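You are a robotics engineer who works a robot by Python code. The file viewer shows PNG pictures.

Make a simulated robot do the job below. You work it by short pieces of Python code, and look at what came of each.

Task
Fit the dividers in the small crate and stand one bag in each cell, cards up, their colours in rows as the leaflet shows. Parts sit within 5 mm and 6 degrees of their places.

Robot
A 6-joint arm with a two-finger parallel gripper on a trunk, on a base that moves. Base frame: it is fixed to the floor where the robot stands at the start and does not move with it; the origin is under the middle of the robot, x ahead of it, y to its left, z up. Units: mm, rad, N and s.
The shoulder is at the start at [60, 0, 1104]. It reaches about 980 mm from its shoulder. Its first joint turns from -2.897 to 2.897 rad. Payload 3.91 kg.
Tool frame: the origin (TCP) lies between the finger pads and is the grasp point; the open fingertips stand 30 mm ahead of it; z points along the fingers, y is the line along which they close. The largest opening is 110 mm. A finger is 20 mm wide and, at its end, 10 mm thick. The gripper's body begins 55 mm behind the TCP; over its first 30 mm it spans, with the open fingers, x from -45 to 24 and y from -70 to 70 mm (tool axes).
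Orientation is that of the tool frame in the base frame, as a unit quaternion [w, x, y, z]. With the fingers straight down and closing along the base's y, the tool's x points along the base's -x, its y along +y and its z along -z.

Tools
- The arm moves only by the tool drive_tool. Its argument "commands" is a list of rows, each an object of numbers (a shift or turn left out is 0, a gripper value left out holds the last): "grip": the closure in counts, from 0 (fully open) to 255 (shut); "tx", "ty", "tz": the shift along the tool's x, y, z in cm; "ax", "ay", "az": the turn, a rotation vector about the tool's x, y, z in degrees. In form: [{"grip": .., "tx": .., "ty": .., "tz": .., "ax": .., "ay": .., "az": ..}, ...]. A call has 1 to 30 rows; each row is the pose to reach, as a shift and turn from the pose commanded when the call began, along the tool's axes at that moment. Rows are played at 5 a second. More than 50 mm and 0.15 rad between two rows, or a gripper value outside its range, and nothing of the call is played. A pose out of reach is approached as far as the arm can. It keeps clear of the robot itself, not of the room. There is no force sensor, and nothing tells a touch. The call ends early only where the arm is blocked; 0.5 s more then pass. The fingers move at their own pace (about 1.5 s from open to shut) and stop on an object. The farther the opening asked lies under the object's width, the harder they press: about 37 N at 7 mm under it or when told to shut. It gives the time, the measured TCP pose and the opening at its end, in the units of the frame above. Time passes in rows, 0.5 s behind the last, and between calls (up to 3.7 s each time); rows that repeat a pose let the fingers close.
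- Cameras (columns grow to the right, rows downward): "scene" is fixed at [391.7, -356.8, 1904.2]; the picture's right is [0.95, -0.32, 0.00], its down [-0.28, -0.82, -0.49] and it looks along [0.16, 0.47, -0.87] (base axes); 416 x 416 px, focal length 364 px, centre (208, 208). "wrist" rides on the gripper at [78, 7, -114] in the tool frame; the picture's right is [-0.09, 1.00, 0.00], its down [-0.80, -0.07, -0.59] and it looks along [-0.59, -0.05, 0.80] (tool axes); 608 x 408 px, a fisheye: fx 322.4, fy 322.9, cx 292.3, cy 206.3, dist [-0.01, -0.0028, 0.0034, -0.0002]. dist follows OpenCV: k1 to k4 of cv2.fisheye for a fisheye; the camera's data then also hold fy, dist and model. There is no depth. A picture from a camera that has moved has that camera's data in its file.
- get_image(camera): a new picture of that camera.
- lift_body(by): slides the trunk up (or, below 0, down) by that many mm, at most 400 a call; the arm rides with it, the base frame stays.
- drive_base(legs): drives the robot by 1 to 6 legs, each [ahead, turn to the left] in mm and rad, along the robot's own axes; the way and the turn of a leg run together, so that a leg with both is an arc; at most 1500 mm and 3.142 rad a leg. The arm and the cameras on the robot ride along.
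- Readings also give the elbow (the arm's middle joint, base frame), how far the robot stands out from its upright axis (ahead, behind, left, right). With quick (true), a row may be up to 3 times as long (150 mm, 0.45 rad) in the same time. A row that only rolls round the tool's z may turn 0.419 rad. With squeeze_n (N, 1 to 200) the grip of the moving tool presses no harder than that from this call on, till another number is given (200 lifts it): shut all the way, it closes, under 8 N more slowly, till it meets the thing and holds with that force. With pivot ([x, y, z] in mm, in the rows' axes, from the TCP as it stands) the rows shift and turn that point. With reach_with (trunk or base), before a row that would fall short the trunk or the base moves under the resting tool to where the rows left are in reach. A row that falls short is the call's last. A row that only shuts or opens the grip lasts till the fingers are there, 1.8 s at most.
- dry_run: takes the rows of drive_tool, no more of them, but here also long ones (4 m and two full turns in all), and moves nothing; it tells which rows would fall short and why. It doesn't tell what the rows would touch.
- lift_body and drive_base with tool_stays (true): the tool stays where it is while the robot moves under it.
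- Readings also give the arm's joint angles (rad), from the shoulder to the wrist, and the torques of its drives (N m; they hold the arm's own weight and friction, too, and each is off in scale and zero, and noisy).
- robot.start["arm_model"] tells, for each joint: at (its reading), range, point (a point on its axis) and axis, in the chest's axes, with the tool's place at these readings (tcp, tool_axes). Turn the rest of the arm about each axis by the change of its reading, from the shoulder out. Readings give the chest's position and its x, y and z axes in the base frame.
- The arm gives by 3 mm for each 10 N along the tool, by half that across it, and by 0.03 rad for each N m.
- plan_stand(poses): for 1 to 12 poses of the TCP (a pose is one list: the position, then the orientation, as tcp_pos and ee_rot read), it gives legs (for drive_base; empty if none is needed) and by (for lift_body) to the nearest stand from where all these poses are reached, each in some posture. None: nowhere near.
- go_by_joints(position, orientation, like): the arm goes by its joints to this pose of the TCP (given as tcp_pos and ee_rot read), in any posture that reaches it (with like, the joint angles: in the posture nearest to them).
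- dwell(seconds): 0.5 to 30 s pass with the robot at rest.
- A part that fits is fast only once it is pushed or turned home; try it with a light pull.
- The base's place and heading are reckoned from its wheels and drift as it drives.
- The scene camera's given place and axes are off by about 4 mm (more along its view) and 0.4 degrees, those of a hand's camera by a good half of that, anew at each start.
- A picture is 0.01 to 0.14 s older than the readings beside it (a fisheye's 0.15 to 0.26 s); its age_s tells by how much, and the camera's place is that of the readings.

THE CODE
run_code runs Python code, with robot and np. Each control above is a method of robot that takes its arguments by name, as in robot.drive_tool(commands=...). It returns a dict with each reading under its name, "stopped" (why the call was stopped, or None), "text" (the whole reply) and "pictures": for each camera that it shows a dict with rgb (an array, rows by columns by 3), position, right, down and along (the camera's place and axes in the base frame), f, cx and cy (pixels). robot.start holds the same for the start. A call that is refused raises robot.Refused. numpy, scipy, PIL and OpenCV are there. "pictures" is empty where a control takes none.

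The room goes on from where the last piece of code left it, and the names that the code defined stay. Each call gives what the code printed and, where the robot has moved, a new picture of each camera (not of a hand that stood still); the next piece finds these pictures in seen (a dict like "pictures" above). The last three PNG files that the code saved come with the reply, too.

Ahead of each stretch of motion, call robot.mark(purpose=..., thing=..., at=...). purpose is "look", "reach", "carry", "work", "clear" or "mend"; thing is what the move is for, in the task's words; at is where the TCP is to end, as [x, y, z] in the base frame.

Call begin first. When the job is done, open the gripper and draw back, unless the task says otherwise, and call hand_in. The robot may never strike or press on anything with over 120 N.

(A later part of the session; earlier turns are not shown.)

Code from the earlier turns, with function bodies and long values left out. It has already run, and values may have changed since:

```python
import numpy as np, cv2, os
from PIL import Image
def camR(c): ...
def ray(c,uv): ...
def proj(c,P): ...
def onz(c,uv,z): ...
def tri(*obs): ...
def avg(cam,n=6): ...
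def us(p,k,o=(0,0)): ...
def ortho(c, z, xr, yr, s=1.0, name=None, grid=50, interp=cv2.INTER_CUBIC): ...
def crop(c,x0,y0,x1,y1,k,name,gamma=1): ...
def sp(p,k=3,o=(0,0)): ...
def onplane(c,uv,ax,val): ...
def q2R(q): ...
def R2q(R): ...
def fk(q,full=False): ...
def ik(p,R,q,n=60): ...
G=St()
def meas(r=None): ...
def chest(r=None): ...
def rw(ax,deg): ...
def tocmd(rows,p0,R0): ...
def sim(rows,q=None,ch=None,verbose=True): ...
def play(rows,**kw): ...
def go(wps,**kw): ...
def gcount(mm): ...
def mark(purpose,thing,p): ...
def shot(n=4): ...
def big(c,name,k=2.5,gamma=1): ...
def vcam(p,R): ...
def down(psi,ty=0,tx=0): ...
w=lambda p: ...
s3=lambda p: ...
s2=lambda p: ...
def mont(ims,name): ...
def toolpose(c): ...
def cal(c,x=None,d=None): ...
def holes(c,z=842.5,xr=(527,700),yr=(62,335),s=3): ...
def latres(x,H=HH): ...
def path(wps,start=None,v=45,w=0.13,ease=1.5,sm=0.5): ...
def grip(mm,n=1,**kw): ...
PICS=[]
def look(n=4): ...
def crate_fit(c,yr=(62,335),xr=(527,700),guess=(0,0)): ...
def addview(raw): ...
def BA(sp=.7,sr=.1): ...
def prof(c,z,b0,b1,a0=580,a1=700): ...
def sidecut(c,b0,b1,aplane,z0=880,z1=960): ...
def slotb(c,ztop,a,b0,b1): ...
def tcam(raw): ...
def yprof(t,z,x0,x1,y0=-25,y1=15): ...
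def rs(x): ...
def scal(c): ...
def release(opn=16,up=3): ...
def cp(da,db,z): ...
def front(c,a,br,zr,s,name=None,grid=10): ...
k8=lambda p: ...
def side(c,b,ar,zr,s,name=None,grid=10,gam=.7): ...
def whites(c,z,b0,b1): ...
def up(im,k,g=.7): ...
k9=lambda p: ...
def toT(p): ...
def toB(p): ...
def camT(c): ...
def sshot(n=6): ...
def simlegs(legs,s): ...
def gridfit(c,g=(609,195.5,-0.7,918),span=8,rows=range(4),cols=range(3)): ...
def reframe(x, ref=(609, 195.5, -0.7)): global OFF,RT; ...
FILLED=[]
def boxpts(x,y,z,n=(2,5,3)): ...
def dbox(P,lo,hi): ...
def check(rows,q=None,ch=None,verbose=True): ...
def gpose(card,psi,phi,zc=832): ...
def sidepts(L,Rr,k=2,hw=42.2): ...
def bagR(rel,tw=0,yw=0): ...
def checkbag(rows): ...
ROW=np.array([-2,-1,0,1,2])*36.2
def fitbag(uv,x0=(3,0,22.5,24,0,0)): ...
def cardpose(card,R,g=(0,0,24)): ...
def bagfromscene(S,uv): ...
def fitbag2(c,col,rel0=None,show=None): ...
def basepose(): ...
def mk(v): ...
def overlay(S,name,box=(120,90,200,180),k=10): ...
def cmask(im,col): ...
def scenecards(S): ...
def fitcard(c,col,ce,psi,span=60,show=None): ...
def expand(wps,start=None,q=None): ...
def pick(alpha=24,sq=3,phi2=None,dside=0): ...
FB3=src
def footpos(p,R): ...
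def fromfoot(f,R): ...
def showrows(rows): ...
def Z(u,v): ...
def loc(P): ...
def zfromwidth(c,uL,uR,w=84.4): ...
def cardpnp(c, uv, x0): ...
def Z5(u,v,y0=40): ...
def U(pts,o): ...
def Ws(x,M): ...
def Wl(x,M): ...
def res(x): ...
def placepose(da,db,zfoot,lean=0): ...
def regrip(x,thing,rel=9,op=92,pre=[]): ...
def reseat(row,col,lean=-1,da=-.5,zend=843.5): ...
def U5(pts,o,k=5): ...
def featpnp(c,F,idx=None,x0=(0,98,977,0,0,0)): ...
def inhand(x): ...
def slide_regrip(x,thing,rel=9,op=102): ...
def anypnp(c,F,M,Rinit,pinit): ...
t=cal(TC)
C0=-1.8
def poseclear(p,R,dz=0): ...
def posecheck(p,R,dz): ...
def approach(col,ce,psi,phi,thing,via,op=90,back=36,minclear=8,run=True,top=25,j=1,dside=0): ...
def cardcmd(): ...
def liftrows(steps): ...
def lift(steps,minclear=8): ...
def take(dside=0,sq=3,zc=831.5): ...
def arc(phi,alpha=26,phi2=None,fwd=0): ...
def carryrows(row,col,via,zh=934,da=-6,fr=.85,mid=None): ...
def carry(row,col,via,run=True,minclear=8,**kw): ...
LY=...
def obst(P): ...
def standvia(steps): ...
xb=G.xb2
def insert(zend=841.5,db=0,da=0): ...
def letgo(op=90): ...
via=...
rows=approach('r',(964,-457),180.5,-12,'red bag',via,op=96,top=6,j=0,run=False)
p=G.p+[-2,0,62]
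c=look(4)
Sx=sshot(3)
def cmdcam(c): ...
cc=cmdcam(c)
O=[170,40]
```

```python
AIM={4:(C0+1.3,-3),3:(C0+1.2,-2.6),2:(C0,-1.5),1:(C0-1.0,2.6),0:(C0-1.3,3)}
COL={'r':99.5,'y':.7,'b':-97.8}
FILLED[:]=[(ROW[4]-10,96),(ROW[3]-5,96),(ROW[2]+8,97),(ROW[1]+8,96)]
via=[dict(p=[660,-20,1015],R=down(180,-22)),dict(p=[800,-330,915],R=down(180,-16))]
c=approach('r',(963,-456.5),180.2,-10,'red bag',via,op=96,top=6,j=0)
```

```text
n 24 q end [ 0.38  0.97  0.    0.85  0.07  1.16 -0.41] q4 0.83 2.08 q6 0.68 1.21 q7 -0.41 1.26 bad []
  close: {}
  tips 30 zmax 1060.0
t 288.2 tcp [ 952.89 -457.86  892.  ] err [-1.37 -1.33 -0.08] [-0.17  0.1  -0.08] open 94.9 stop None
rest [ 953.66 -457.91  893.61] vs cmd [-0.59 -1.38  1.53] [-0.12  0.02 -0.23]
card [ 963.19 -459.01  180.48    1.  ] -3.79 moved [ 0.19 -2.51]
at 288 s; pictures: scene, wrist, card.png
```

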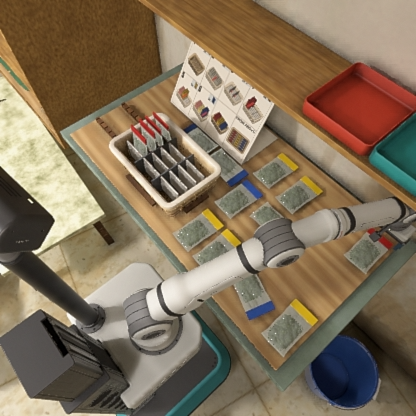

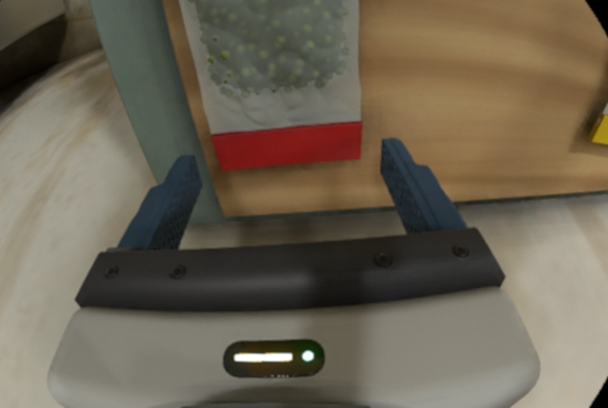

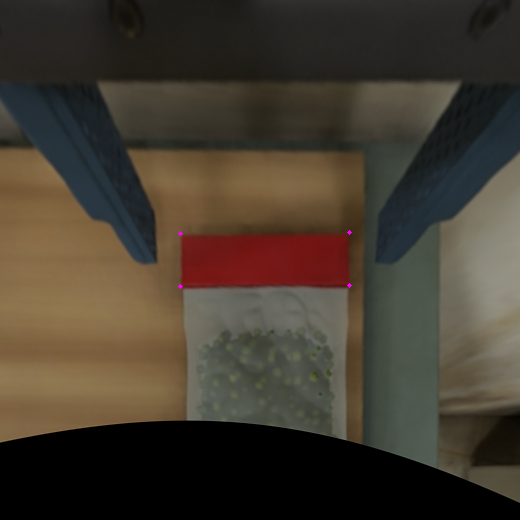

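```python
FAR=[(5,22,-6,0,11),(45,38,-2),(105,47,10),(155,58,22),(163,62,24,0,8)]
G.job=('r',-7,'red bag')
x=cardcmd(); G.tk=(x[:2],x[2],-7,gpose(x[:2],x[2],-7,831)[2]); g0=(G.p,G.R); G.p,G.R=gpose(x[:2],x[2],-7,831)[:2]
rows=liftrows(FAR); G.p,G.R=g0; Qs,bad,best=check(rows); assert not bad and min(v[0] for v in best.values())>8
take(zc=830.7); c=lift(FAR)
```

```text
card [ 962.85 -457.52  180.46    0.99] -3.79 moved [-0.35  1.49]
n 9 q end [ 0.4   0.83  0.    0.99 -0.17  1.7  -0.4 ] q4 0.73 0.99 q6 1.27 1.7 q7 -0.4 -0.4 bad []
  close: {}
card [ 962.85 -457.52  180.46    0.99] -3.79 moved [-0.35  1.49]
n 4 q end [ 0.38  1.02  0.    0.76  0.05  1.26 -0.4 ] q4 0.76 0.81 q6 1.24 1.27 q7 -0.41 -0.4 bad []
  close: {}
t 289.1 tcp [ 959.21 -457.69  863.1 ] err [-1.28 -0.16  1.4 ] [-0.08  0.01 -0.15] open 94.9 stop None
t 290.5 tcp [ 959.54 -458.47  863.3 ] err [-0.95 -0.94  1.6 ] [-0.09  0.   -0.01] open 84.2 stop None
n 9 q end [ 0.4   0.83  0.    0.99 -0.17  1.7  -0.4 ] q4 0.73 0.99 q6 1.27 1.7 q7 -0.4 -0.4 bad []
  close: {}
t 292.8 tcp [ 806.41 -459.34  923.3 ] err [-1.3  -0.58  1.13] [0.07 0.12 0.09] open 84.5 stop None
rest [ 807.24 -459.05  923.59] vs cmd [-0.48 -0.29  1.43] [0.17 0.17 0.07]
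bag [ 1.56 -0.09 19.46 31.31  0.81  0.16] -3.93
at 293 s; pictures: scene, wrist, bag.png
```

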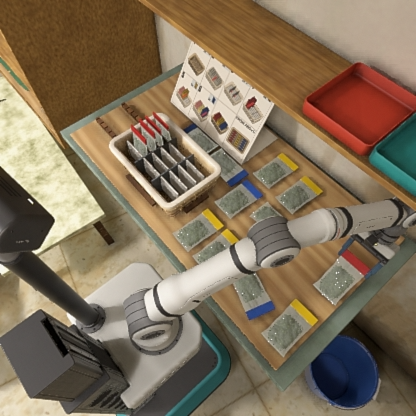

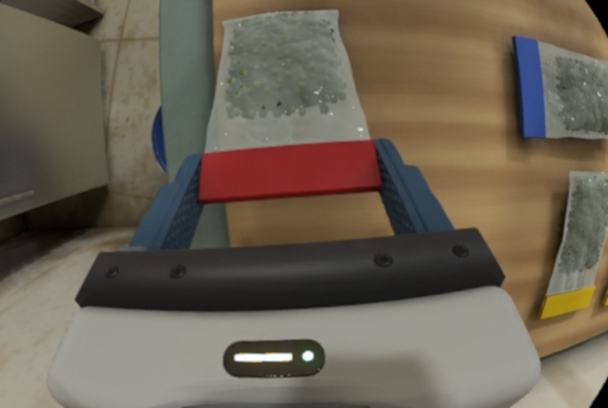

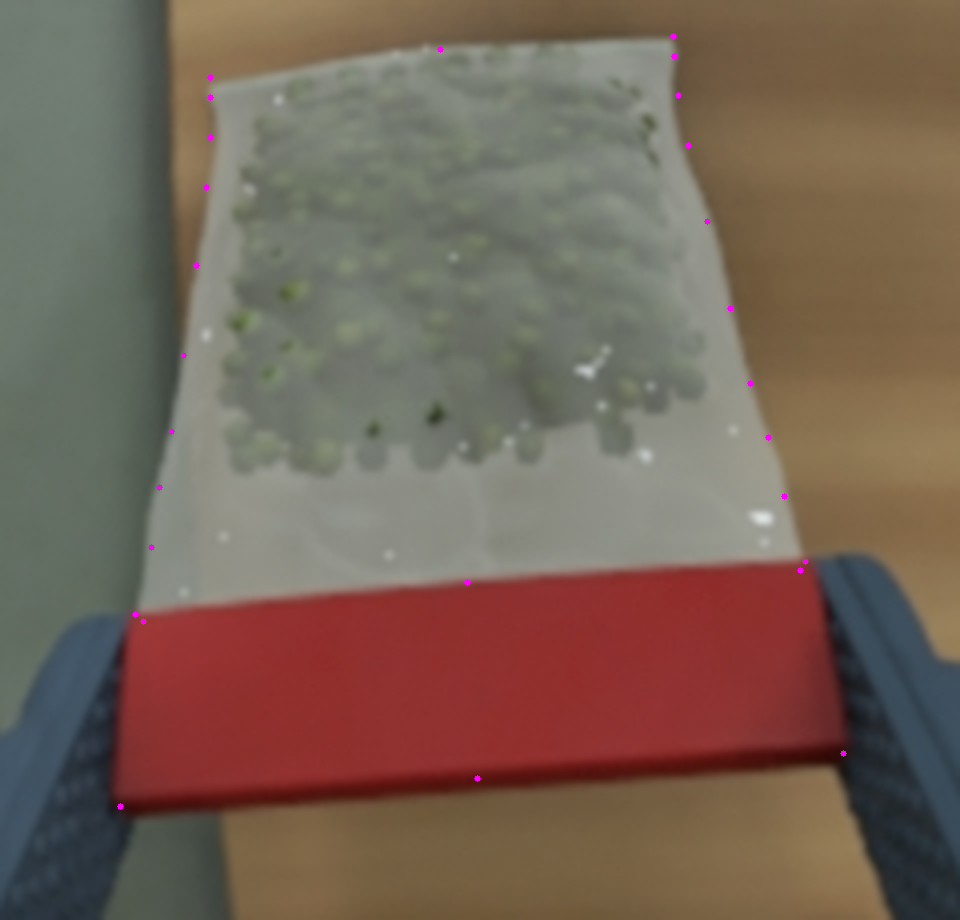

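```python
via=standvia([([-18,45,10],-2),([-52,92,9],-5),([-68,102,9],-20),([-62,108,36],-38)])
c=carry(0,'r',via); big(c,'w.png',2)
g=gridfit(c,span=6,rows=range(0,3),cols=range(2))
xb=G.xb2; G.bag=(xb[:3],bagR(*xb[3:])); print('foot',loc(footpos(G.p,G.R)))
```

```text
n 26 q end [-1.25  0.26  0.    1.53 -0.55  1.22  1.4 ] q4 1.07 2.16 q6 0.94 1.66 q7 -0.49 1.4 bad []
  close: {'wrist-shelf': (9, 3), 'fore-shelf': (7, 2)}
  bag close: {'table': (6, 3), 'lying': (14, 2)}
Traceback (most recent call last):
  File "code150", line 2, in <module>
    c=carry(0,'r',via); big(c,'w.png',2)
  File "code138", line 14, in carry
    assert not bad and min(v[0] for v in best.values())>minclear and min(v[0] for k,v in bb.items() if k!='table')>4
           ^^^^^^^^^^^^^^^^^^^^^^^^^^^^^^^^^^^^^^^^^^^^^^^^^^^^^^^^^^^^^^^^^^^^^^^^^^^^^^^^^^^^^^^^^^^^^^^^^^^^^^^^^
AssertionError
at 293 s; pictures: none, as the robot has not moved
```

```python
via=standvia([([-20,48,5],-2),([-56,94,1],-4),([-78,100,0],-19),([-70,104,28],-38)])
c=carry(0,'r',via); big(c,'w.png',2)
g=gridfit(c,span=6,rows=range(0,3),cols=range(2))
xb=G.xb2; G.bag=(xb[:3],bagR(*xb[3:])); print('foot',loc(footpos(G.p,G.R)))
```

```text
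n 26 q end [-1.25  0.26  0.    1.53 -0.55  1.22  1.4 ] q4 1.08 2.17 q6 0.92 1.66 q7 -0.51 1.4 bad []
  close: {'wrist-shelf': (20, 3), 'fore-shelf': (15, 2)}
  bag close: {'table': (-3, 3), 'lying': (11, 2)}
t 298.4 tcp [ 527.68  295.87 1085.  ] err [ 0.27  0.68 -1.43] [-0.25  0.25  0.01] open 84.3 stop None
rest [ 529.87  294.29 1086.  ] vs cmd [ 2.46 -0.89 -0.43] [-0.19  0.25 -0.19]
bag [-0.72  0.6  23.43 34.75  0.86  0.3 ] -3.41
grid [613.16 193.26  -1.37 918.95] -80.7
foot [-79.3  99.8 932. ]
at 298 s; pictures: scene, wrist, bag.png, w.png
```

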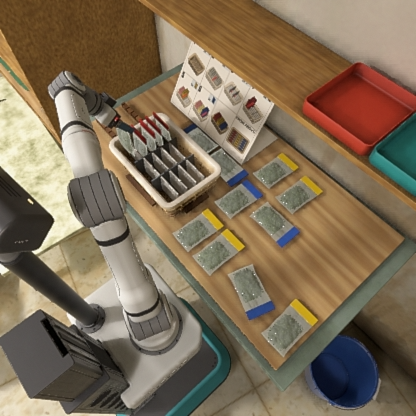

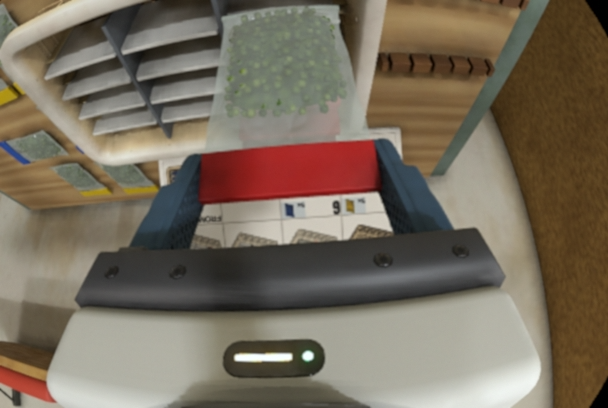

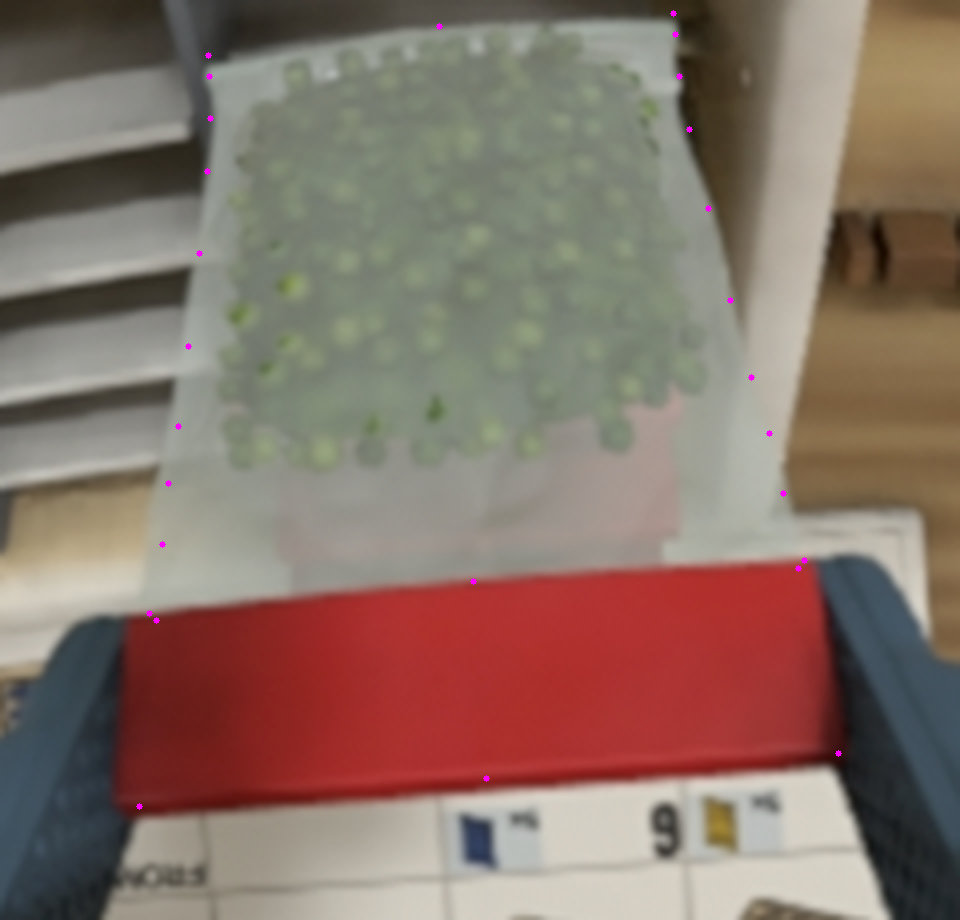

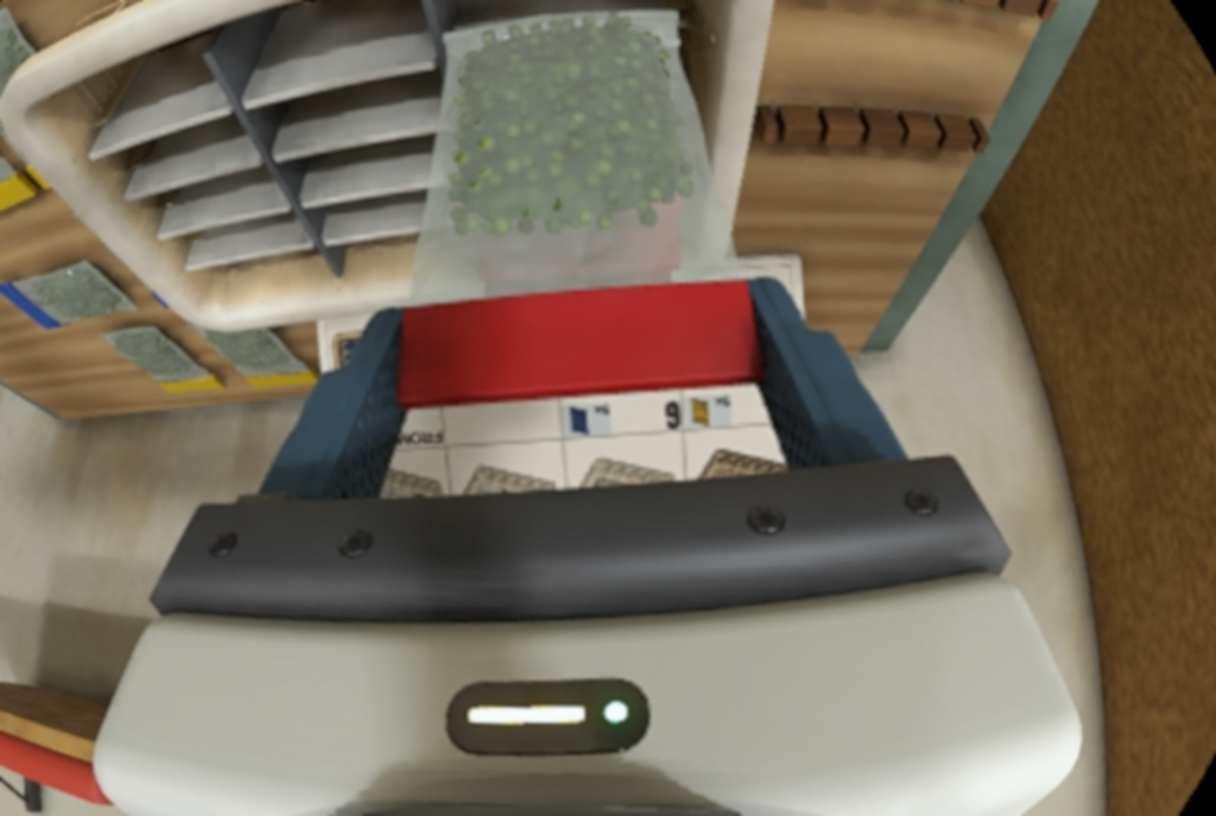

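```python
src=FB3.replace('def fitbag2(c,col,rel0=None,show=None):','def fitbag4(c,col,pr,show=None):\n    rel0=pr[3]').replace("return -e+(x[1]/1.5)**2*.1+(x[5]/2)**2*.05+((x[2]-24)/4)**2*.03+(x[0]/6)**2*.03","return -e+(((x-pr)/[1,.4,1,100,1,.4])**2).sum()*.15")
src=src.replace("rel0+np.arange(-10,11,3)","rel0+np.arange(-8,6,.7)").replace("cand=sorted((sc(np.array([x_,0,24,r,tw,0.])),x_,r,tw) for r in rels for x_ in(-3,-1,1,3) for tw in(-3,0,3))[:5]","cand=sorted((sc(np.r_[pr[:3],r,pr[4:]]),0,r,0) for r in rels)[:3]").replace("[np.array([x_,0,24,r,tw,0.]) for _,x_,r,tw in cand]","[np.r_[pr[:3],r,pr[4:]] for _,x_,r,tw in cand]").replace("np.diag([1,.5,1,2,1.5,.5])","np.diag([.4,.2,.4,.7,.5,.2])")
exec(src)
xb=fitbag4(c,'r',G.xb0,show='bag.png'); G.bag=(xb[:3],bagR(*xb[3:])); print('foot',loc(footpos(G.p,G.R)))
assert abs(xb[3]-32.7)<1
c=insert()
```

```text
bag [ 1.54 -0.05 19.67 33.19  0.72  0.11] -3.39
foot [-79.5  99.6 933.9]
n 8 q end [-1.23  0.31  0.    1.69 -0.59  1.02  1.51] q4 1.54 1.69 q6 1.02 1.21 q7 1.42 1.53 bad []
  close: {}
t 300.5 tcp [534.5  295.93 991.4 ] err [ 0.1   0.87 -2.69] [-0.13 -0.04 -0.14] open 84.3 stop None
rest [534.77 295.13 993.07] vs cmd [ 0.37  0.07 -1.02] [-0.01  0.04 -0.05]
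at 300 s; pictures: scene, wrist, bag.png, m1.png
```

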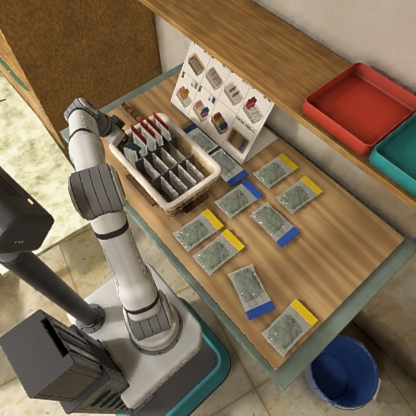

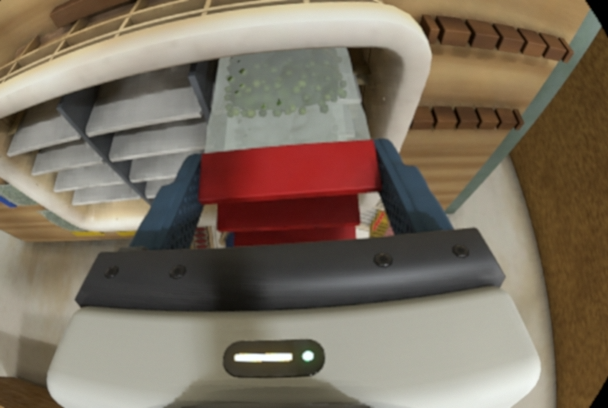

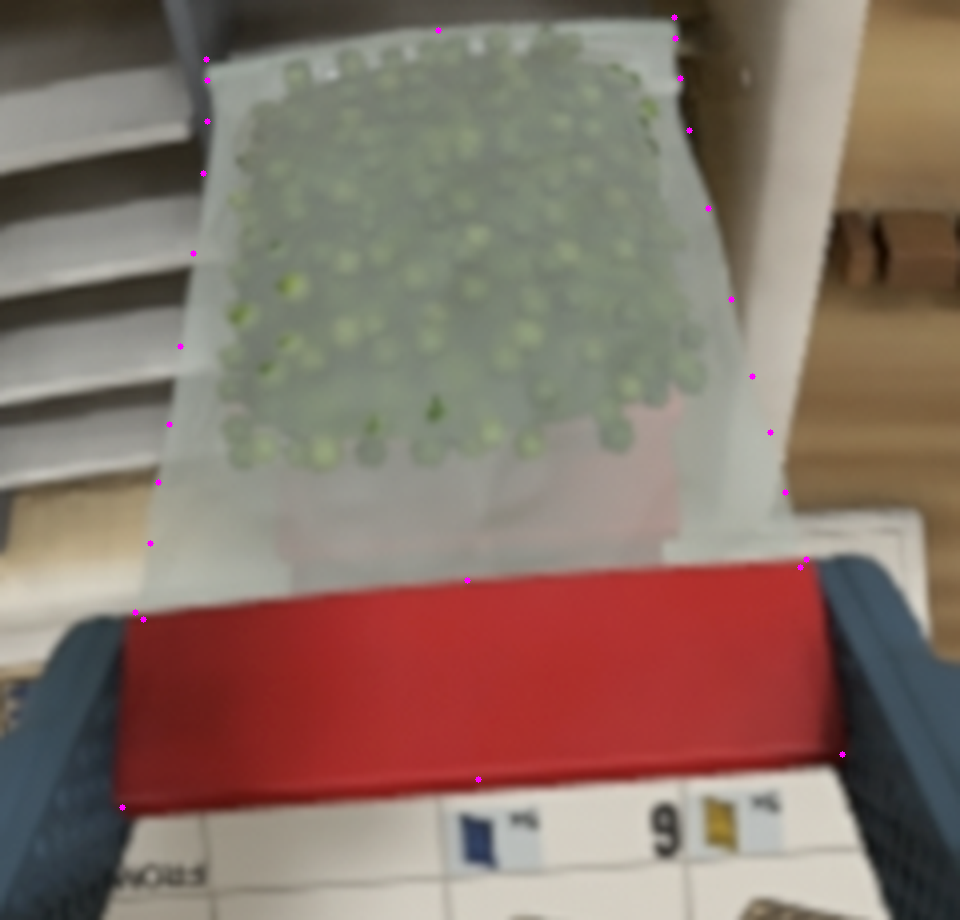

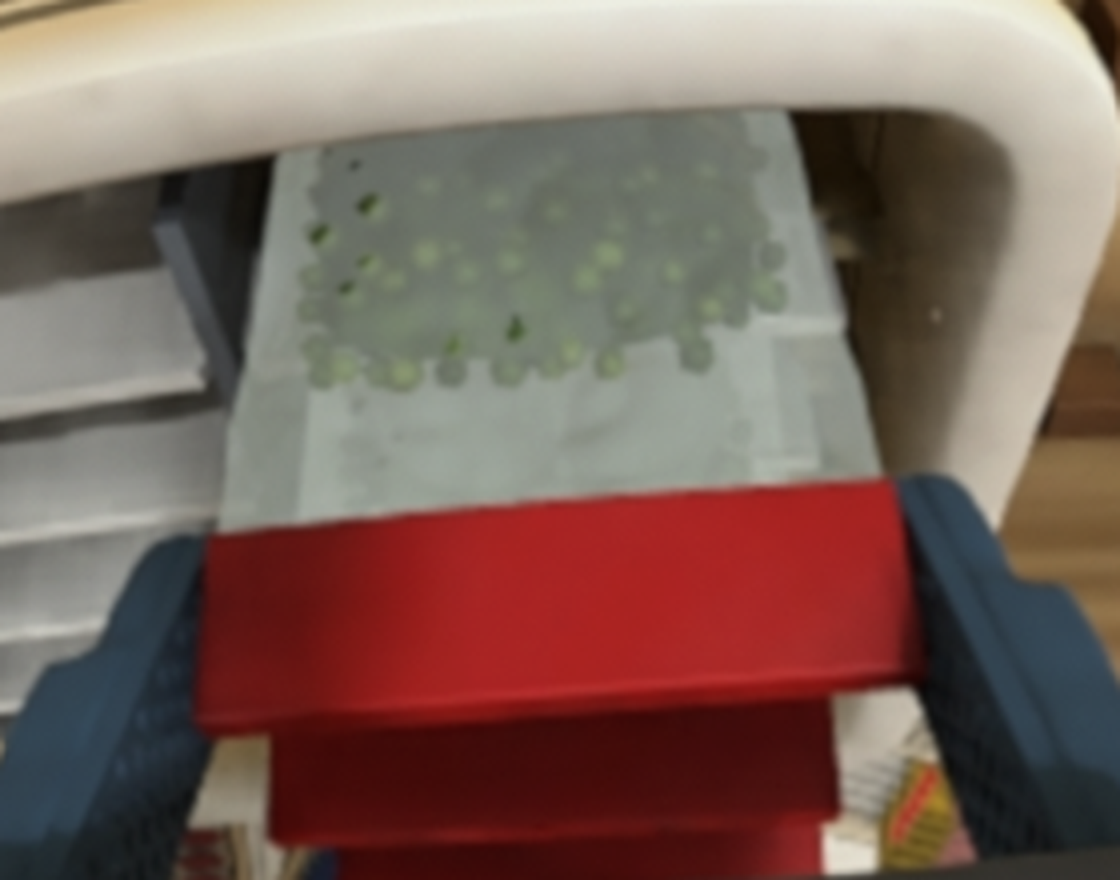

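```python
letgo(92)
c=look(2); Image.fromarray(up(c['rgb'][20:240,150:430],4,1.1)).save('m1.png')
ly=LY.pop('Y2')
via=[dict(p=G.p+[-10,0,44],v=25),dict(p=G.p+[-5,-45,58]),dict(p=[590,-50,1000],R=down(180,20))]
c=approach('y',ly[:2],ly[2],38,'yellow bag',via,op=92,top=22,j=0,dside=-2,minclear=8)
Sx=sshot(3); Image.fromarray(up(Sx['rgb'][90:180,110:200],10,.9)).save('o.png')
```

```text
t 301.2 tcp [534.46 295.84 991.2 ] err [ 0.06  0.78 -2.89] [-0.    0.05 -0.1 ] open 92.2 stop None
rest [534.76 295.07 992.83] vs cmd [ 0.36  0.01 -1.26] [ 0.03  0.02 -0.06]
n 18 q end [-0.06  0.46  0.    1.92  0.03  1.42  0.04] q4 1.64 1.94 q6 1.05 1.56 q7 0.04 1.5 bad []
  close: {'hand-lying': (24, 17)}
  tips 15 zmax 1048.0
t 304.7 tcp [ 646.7  -158.26  889.  ] err [-0.97  0.64 -1.6 ] [-0.02  0.13 -0.39] open 92.2 stop None
rest [ 648.08 -159.93  890.23] vs cmd [ 0.4  -1.03 -0.37] [ 0.08  0.16 -0.32]
card [ 604.78 -155.4   179.95    0.98] -2.97 moved [-5.32  1.5 ]
at 305 s; pictures: scene, wrist, m1.png, card.png, o.png
```

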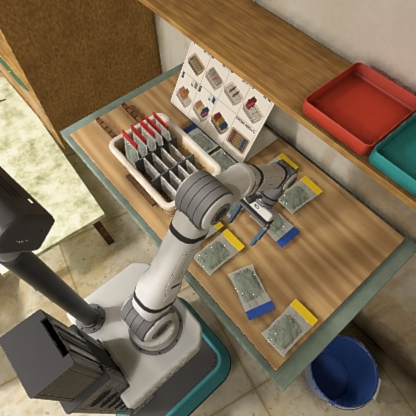

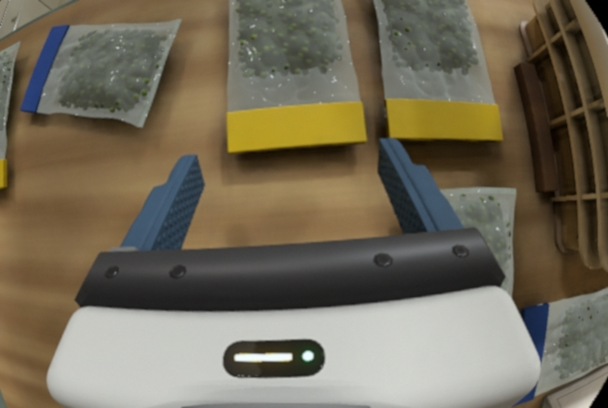

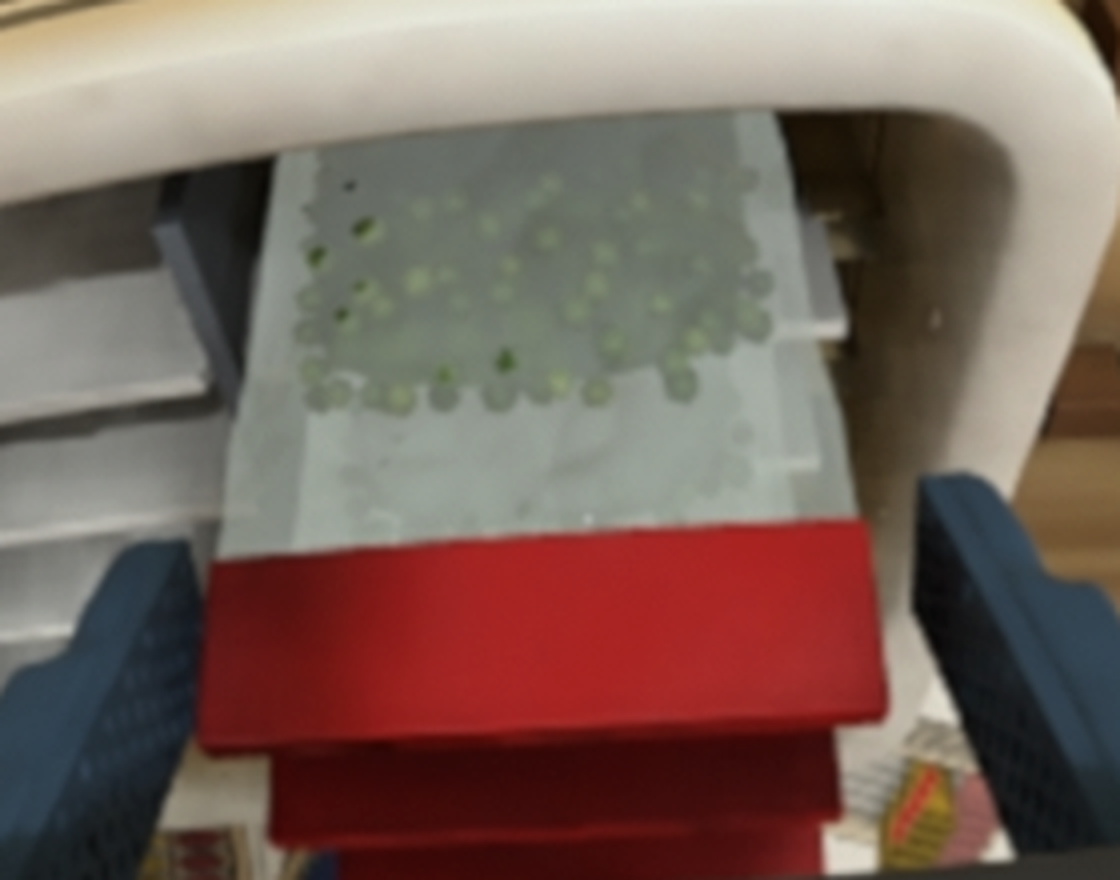

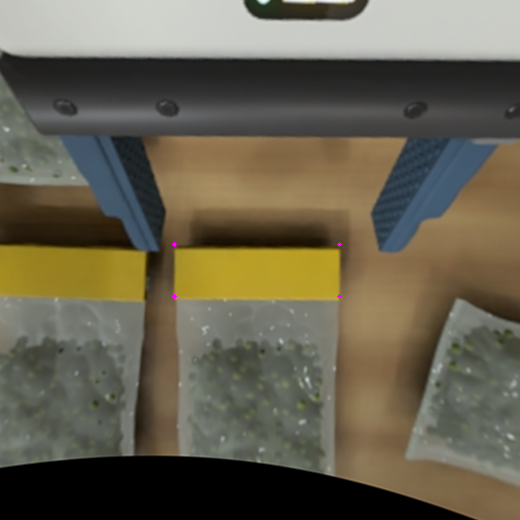

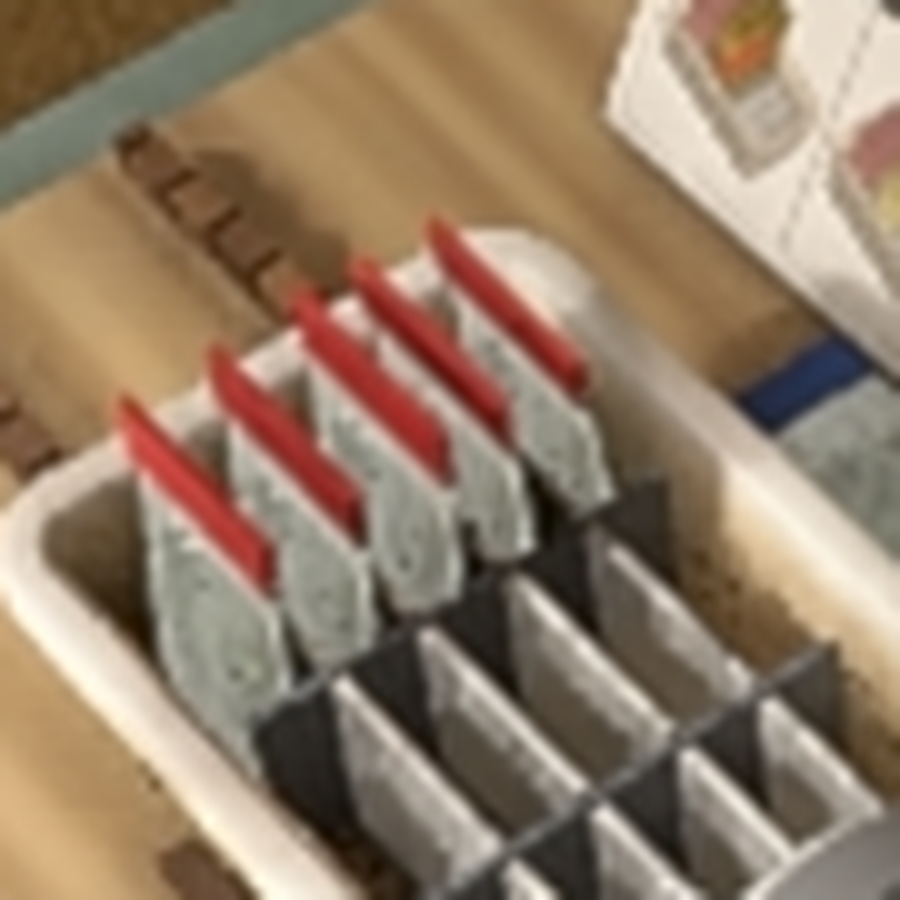

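```python
take(dside=-1.5); c=lift(arc(38,27))
```

```text
card [ 604.27 -154.36  179.61    0.98] -2.97 moved [-0.51  1.03]
n 5 q end [-0.06  0.45  0.    1.94  0.04  1.41  0.05] q4 1.84 1.94 q6 1.41 1.5 q7 0.04 0.05 bad []
  close: {}
t 306.0 tcp [ 618.44 -154.04  861.5 ] err [-0.5   1.92  0.2 ] [-0.    0.01  0.12] open 92.2 stop None
t 307.2 tcp [ 618.67 -154.02  861.5 ] err [-0.27  1.94  0.2 ] [0.02 0.12 0.11] open 84.4 stop None
n 6 q end [-0.06  0.33  0.    1.94  0.04  1.54  0.05] q4 1.93 1.94 q6 1.43 1.54 q7 0.05 0.05 bad []
  close: {}
t 308.8 tcp [ 603.99 -156.22  922.7 ] err [-0.23 -0.36  0.11] [-0.05 -0.2   0.13] open 84.4 stop None
rest [ 603.37 -156.25  923.8 ] vs cmd [-0.85 -0.38  1.22] [ 0.09 -0.    0.06]
bag [ 2.05  0.25 27.9  21.9  -1.18 -0.59] -3.84
at 309 s; pictures: scene, wrist, bag.png
```

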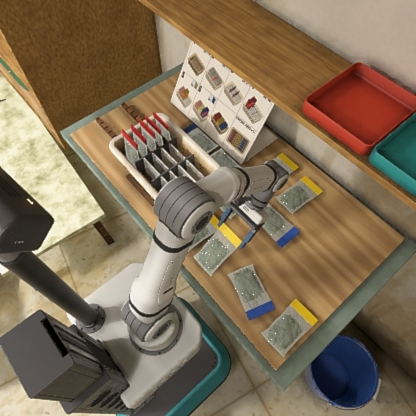

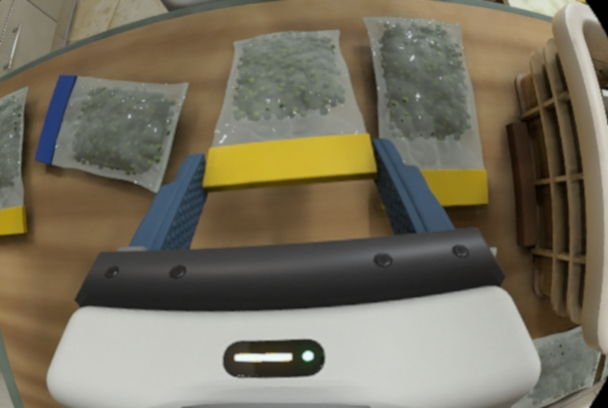

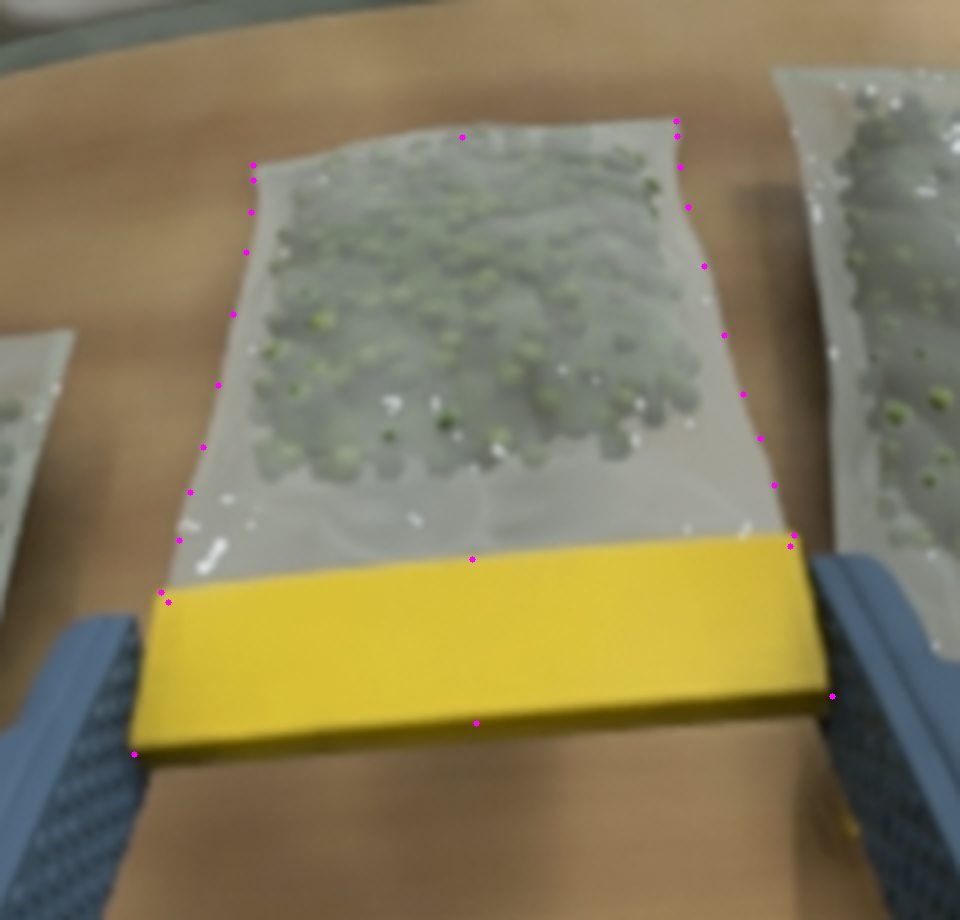

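```python
def carry(row,col,via,run=True,minclear=8,**kw):
    rows=carryrows(row,col,via,**kw); Qs,bad,best=check(rows); bb=checkbag(rows[1:-3])
    if not run: showrows(rows); return rows
    assert not bad and min(v[0] for v in best.values())>minclear and min(v[0] for k,v in bb.items() if k!='table')>4
    mark('carry',G.job[2],placepose(ROW[row]+AIM[row][0],COL[col],841.5,AIM[row][1])[0]); play(rows,squeeze_n=11)
    c=look(4); xb=fitbag4(c,col,G.xb0,show='bag.png'); G.xb2=xb; G.cell=(row,col); G.bag=(xb[:3],bagR(*xb[3:])); print('foot',loc(footpos(G.p,G.R)))
    return c
FILLED[-1]=(ROW[0]+8,97)
G.xb[3]=20.5; G.bag=(G.xb[:3],bagR(*G.xb[3:]))
via=standvia([([25,5,40],-5)])
c=carry(4,'y',via); big(c,'w.png',2)
```

```text
n 15 q end [-0.84  0.27  0.    1.43 -0.3   1.22  0.95] q4 1.41 1.91 q6 1.22 1.6 q7 0.06 0.95 bad []
  close: {'wrist-shelf': (16, 2), 'fore-shelf': (16, 2)}
  bag close: {}
t 312.1 tcp [ 671.88  193.87 1094.5 ] err [ 0.12 -0.76 -1.36] [-0.01  0.27 -0.1 ] open 83.8 stop None
rest [ 673.86  193.9  1095.92] vs cmd [ 2.1  -0.73  0.07] [-0.03  0.11 -0.14]
bag [ 2.52  0.09 28.31 16.05 -1.1  -0.36] -2.99
foot [ 79.8  -0.2 933.9]
at 312 s; pictures: scene, wrist, bag.png, w.png
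```

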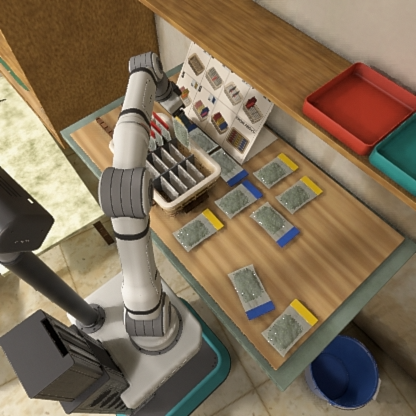

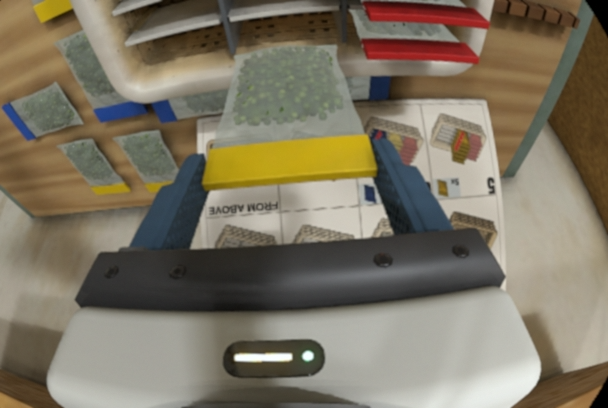

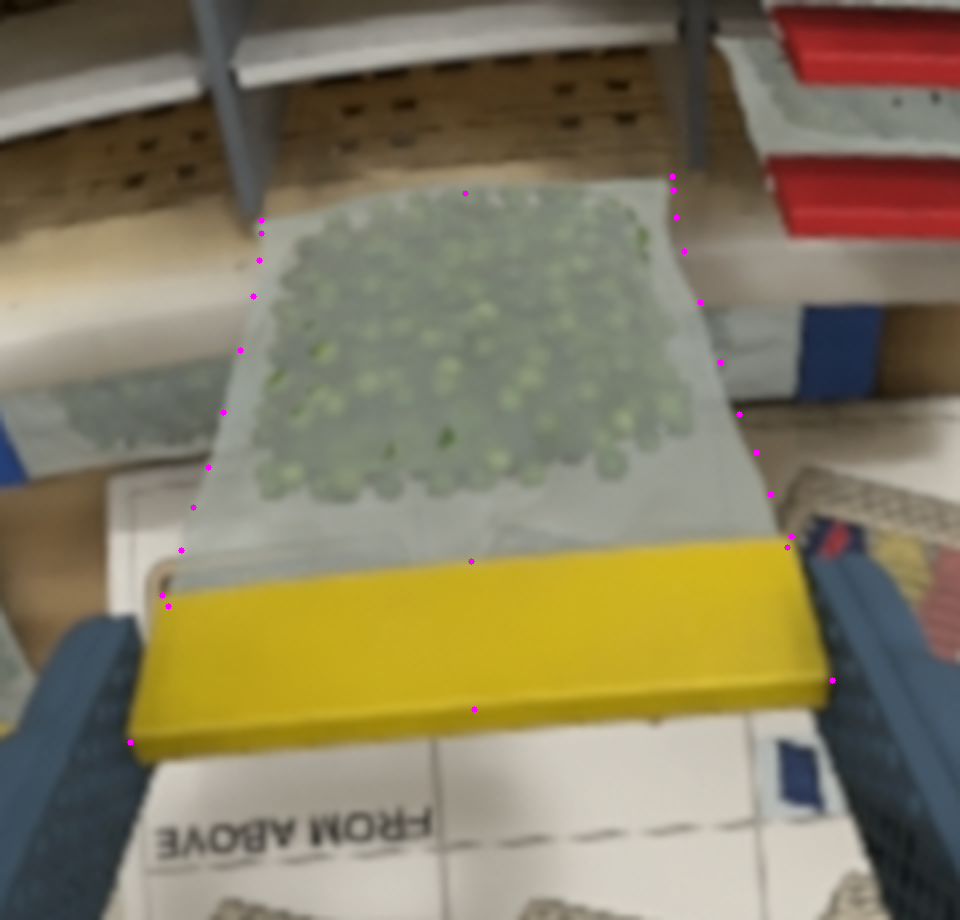

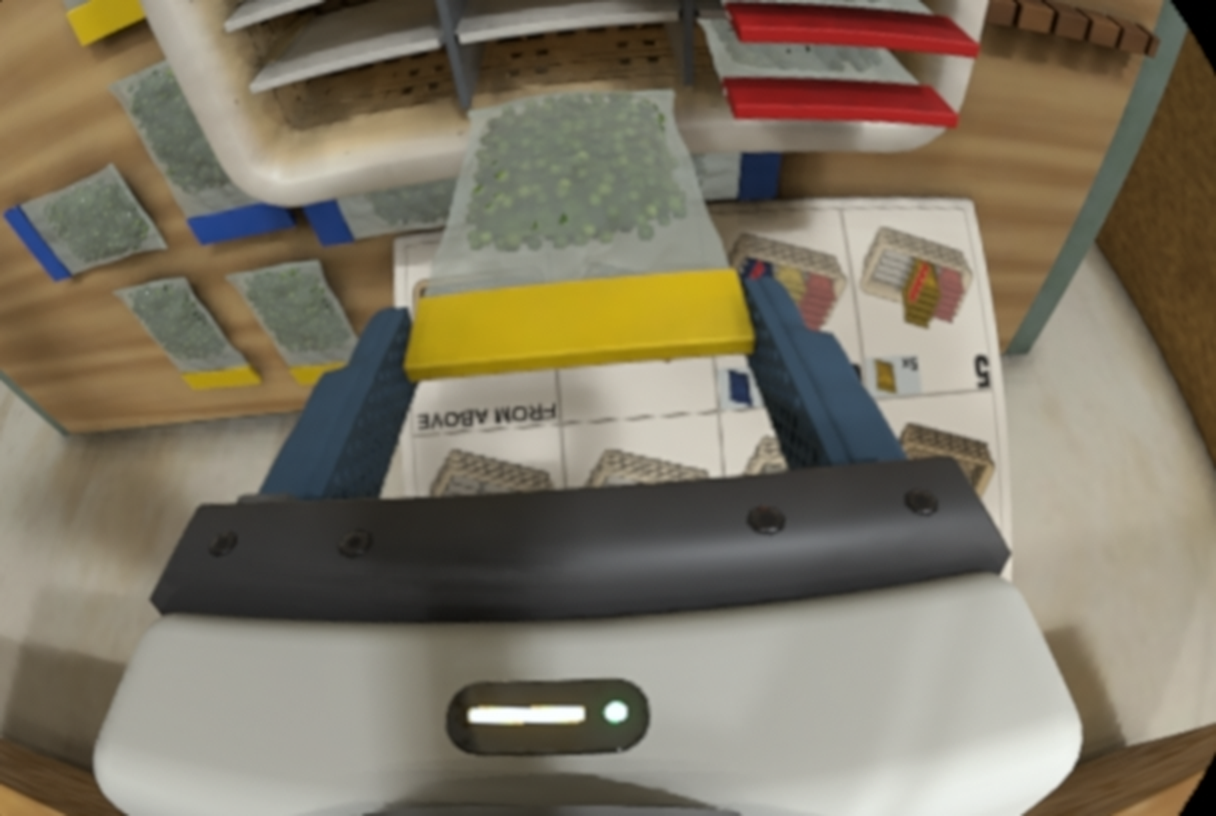

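```python
cc=cmdcam(c)
for u in [(788,236),(800,84)]: print('red end',loc(onz(cc,Z(*u),988.5)))
for u in [(236,70),(680,22),(198,60),(690,165),(706,165),(243,215),(262,213)]: print('div',loc(onz(cc,Z(*u),919)))
xb=G.xb2.copy(); xb[3]=15.8; G.bag=(xb[:3],bagR(*xb[3:]))
c=insert(db=-.5)
```

```text
red end [ 61.6  54.5 988.5]
red end [ 33.1  55.5 988.5]
div [ 49.1 -44.  919. ]
div [ 49.2  46.5 919. ]
div [ 45.1 -51.2 919. ]
div [ 84.   47.9 919. ]
div [ 84.2  51.4 919. ]
div [ 84.7 -50.2 919. ]
div [ 85. -46. 919.]
n 9 q end [-0.84  0.3   0.    1.63 -0.3   1.01  1.01] q4 1.41 1.63 q6 1.01 1.26 q7 0.9 1.01 bad []
  close: {}
t 314.2 tcp [ 668.76  195.22 1003.6 ] err [ 0.66  1.05 -0.33] [-0.13  0.3  -0.06] open 83.8 stop None
rest [ 668.44  193.77 1003.96] vs cmd [ 0.34 -0.41  0.03] [ 0.08  0.32 -0.16]
at 314 s; pictures: scene, wrist, m1.png
```

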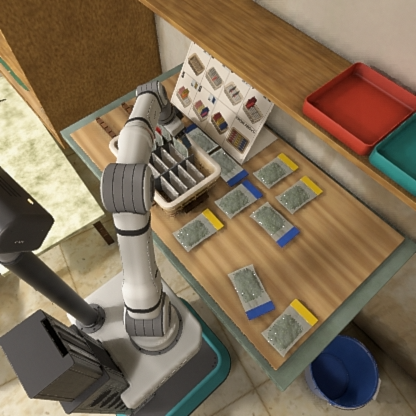

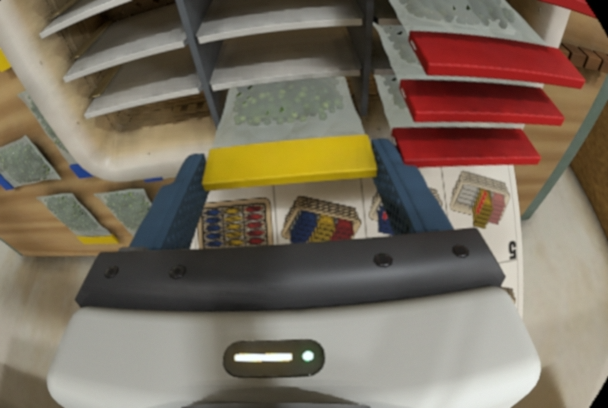

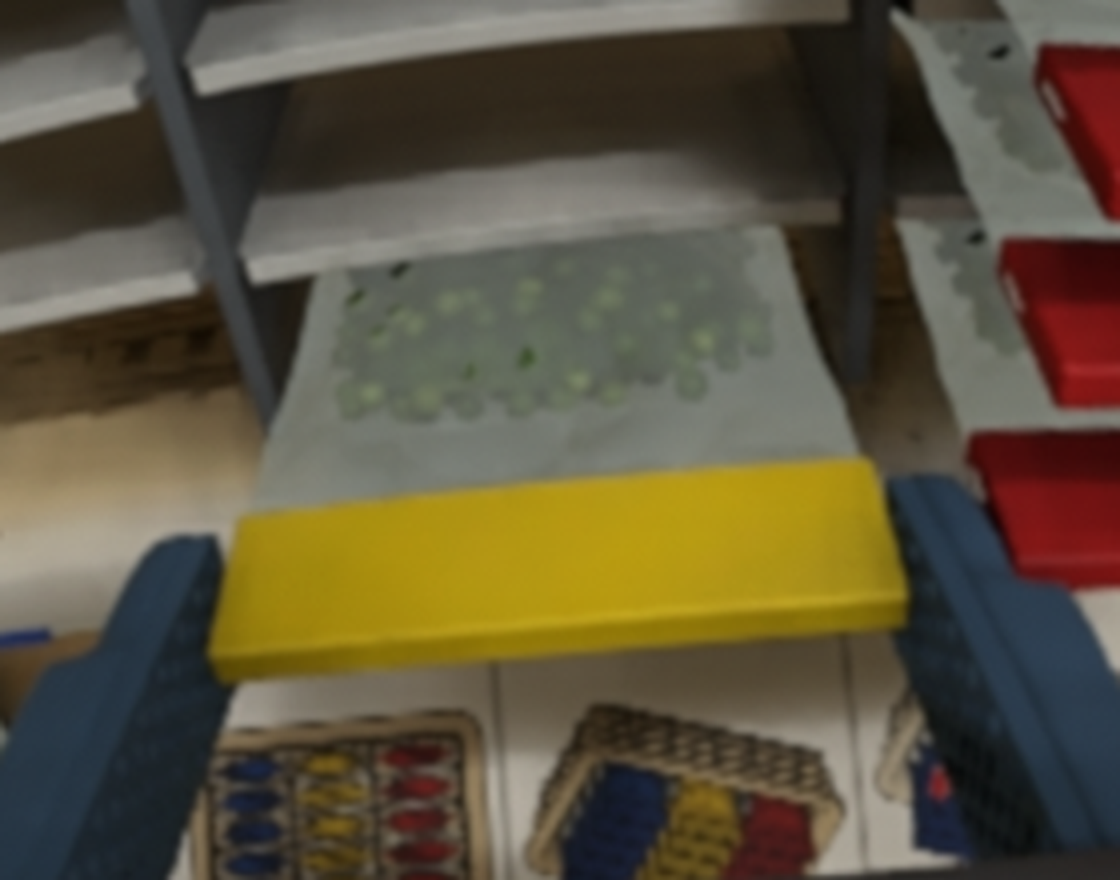

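```python
letgo(89)
c=look(2); Image.fromarray(up(c['rgb'][20:240,150:430],4,1.1)).save('m1.png')
for u in [(48,372),(540,370),(76,300),(504,276),(80,310),(502,290)]: print(u,onplane(t,np.array(u,float),0,24)[0].round(0),onplane(t,np.array(u,float),0,15)[0].round(0))
hv=G.hov; Image.fromarray(up(hv['rgb'][0:300,430:608],4,.8)).save('m2.png')
Sx=sshot(3); ortho(Sx,922,(470,760),(-40,120),4,'o.png',grid=20)
```

```text
t 315.0 tcp [ 668.7   195.35 1003.3 ] err [ 0.6   1.18 -0.63] [-0.43 -0.1  -0.22] open 89.1 stop None
rest [ 669.7   194.41 1003.9 ] vs cmd [ 1.6   0.23 -0.03] [-0.34 -0.07 -0.09]
(48, 372) [ 24. -51. -96.] [ 15. -61. -93.]
(540, 370) [ 24.  51. -99.] [ 15.  58. -96.]
(76, 300) [ 24. -53. -74.] [ 15. -63. -67.]
(504, 276) [ 24.  53. -74.] [ 15.  61. -67.]
(80, 310) [ 24. -49. -77.] [ 15. -59. -71.]
(502, 290) [ 24.  51. -78.] [ 15.  58. -72.]
at 315 s; pictures: scene, wrist, m1.png, m2.png, o.png
```

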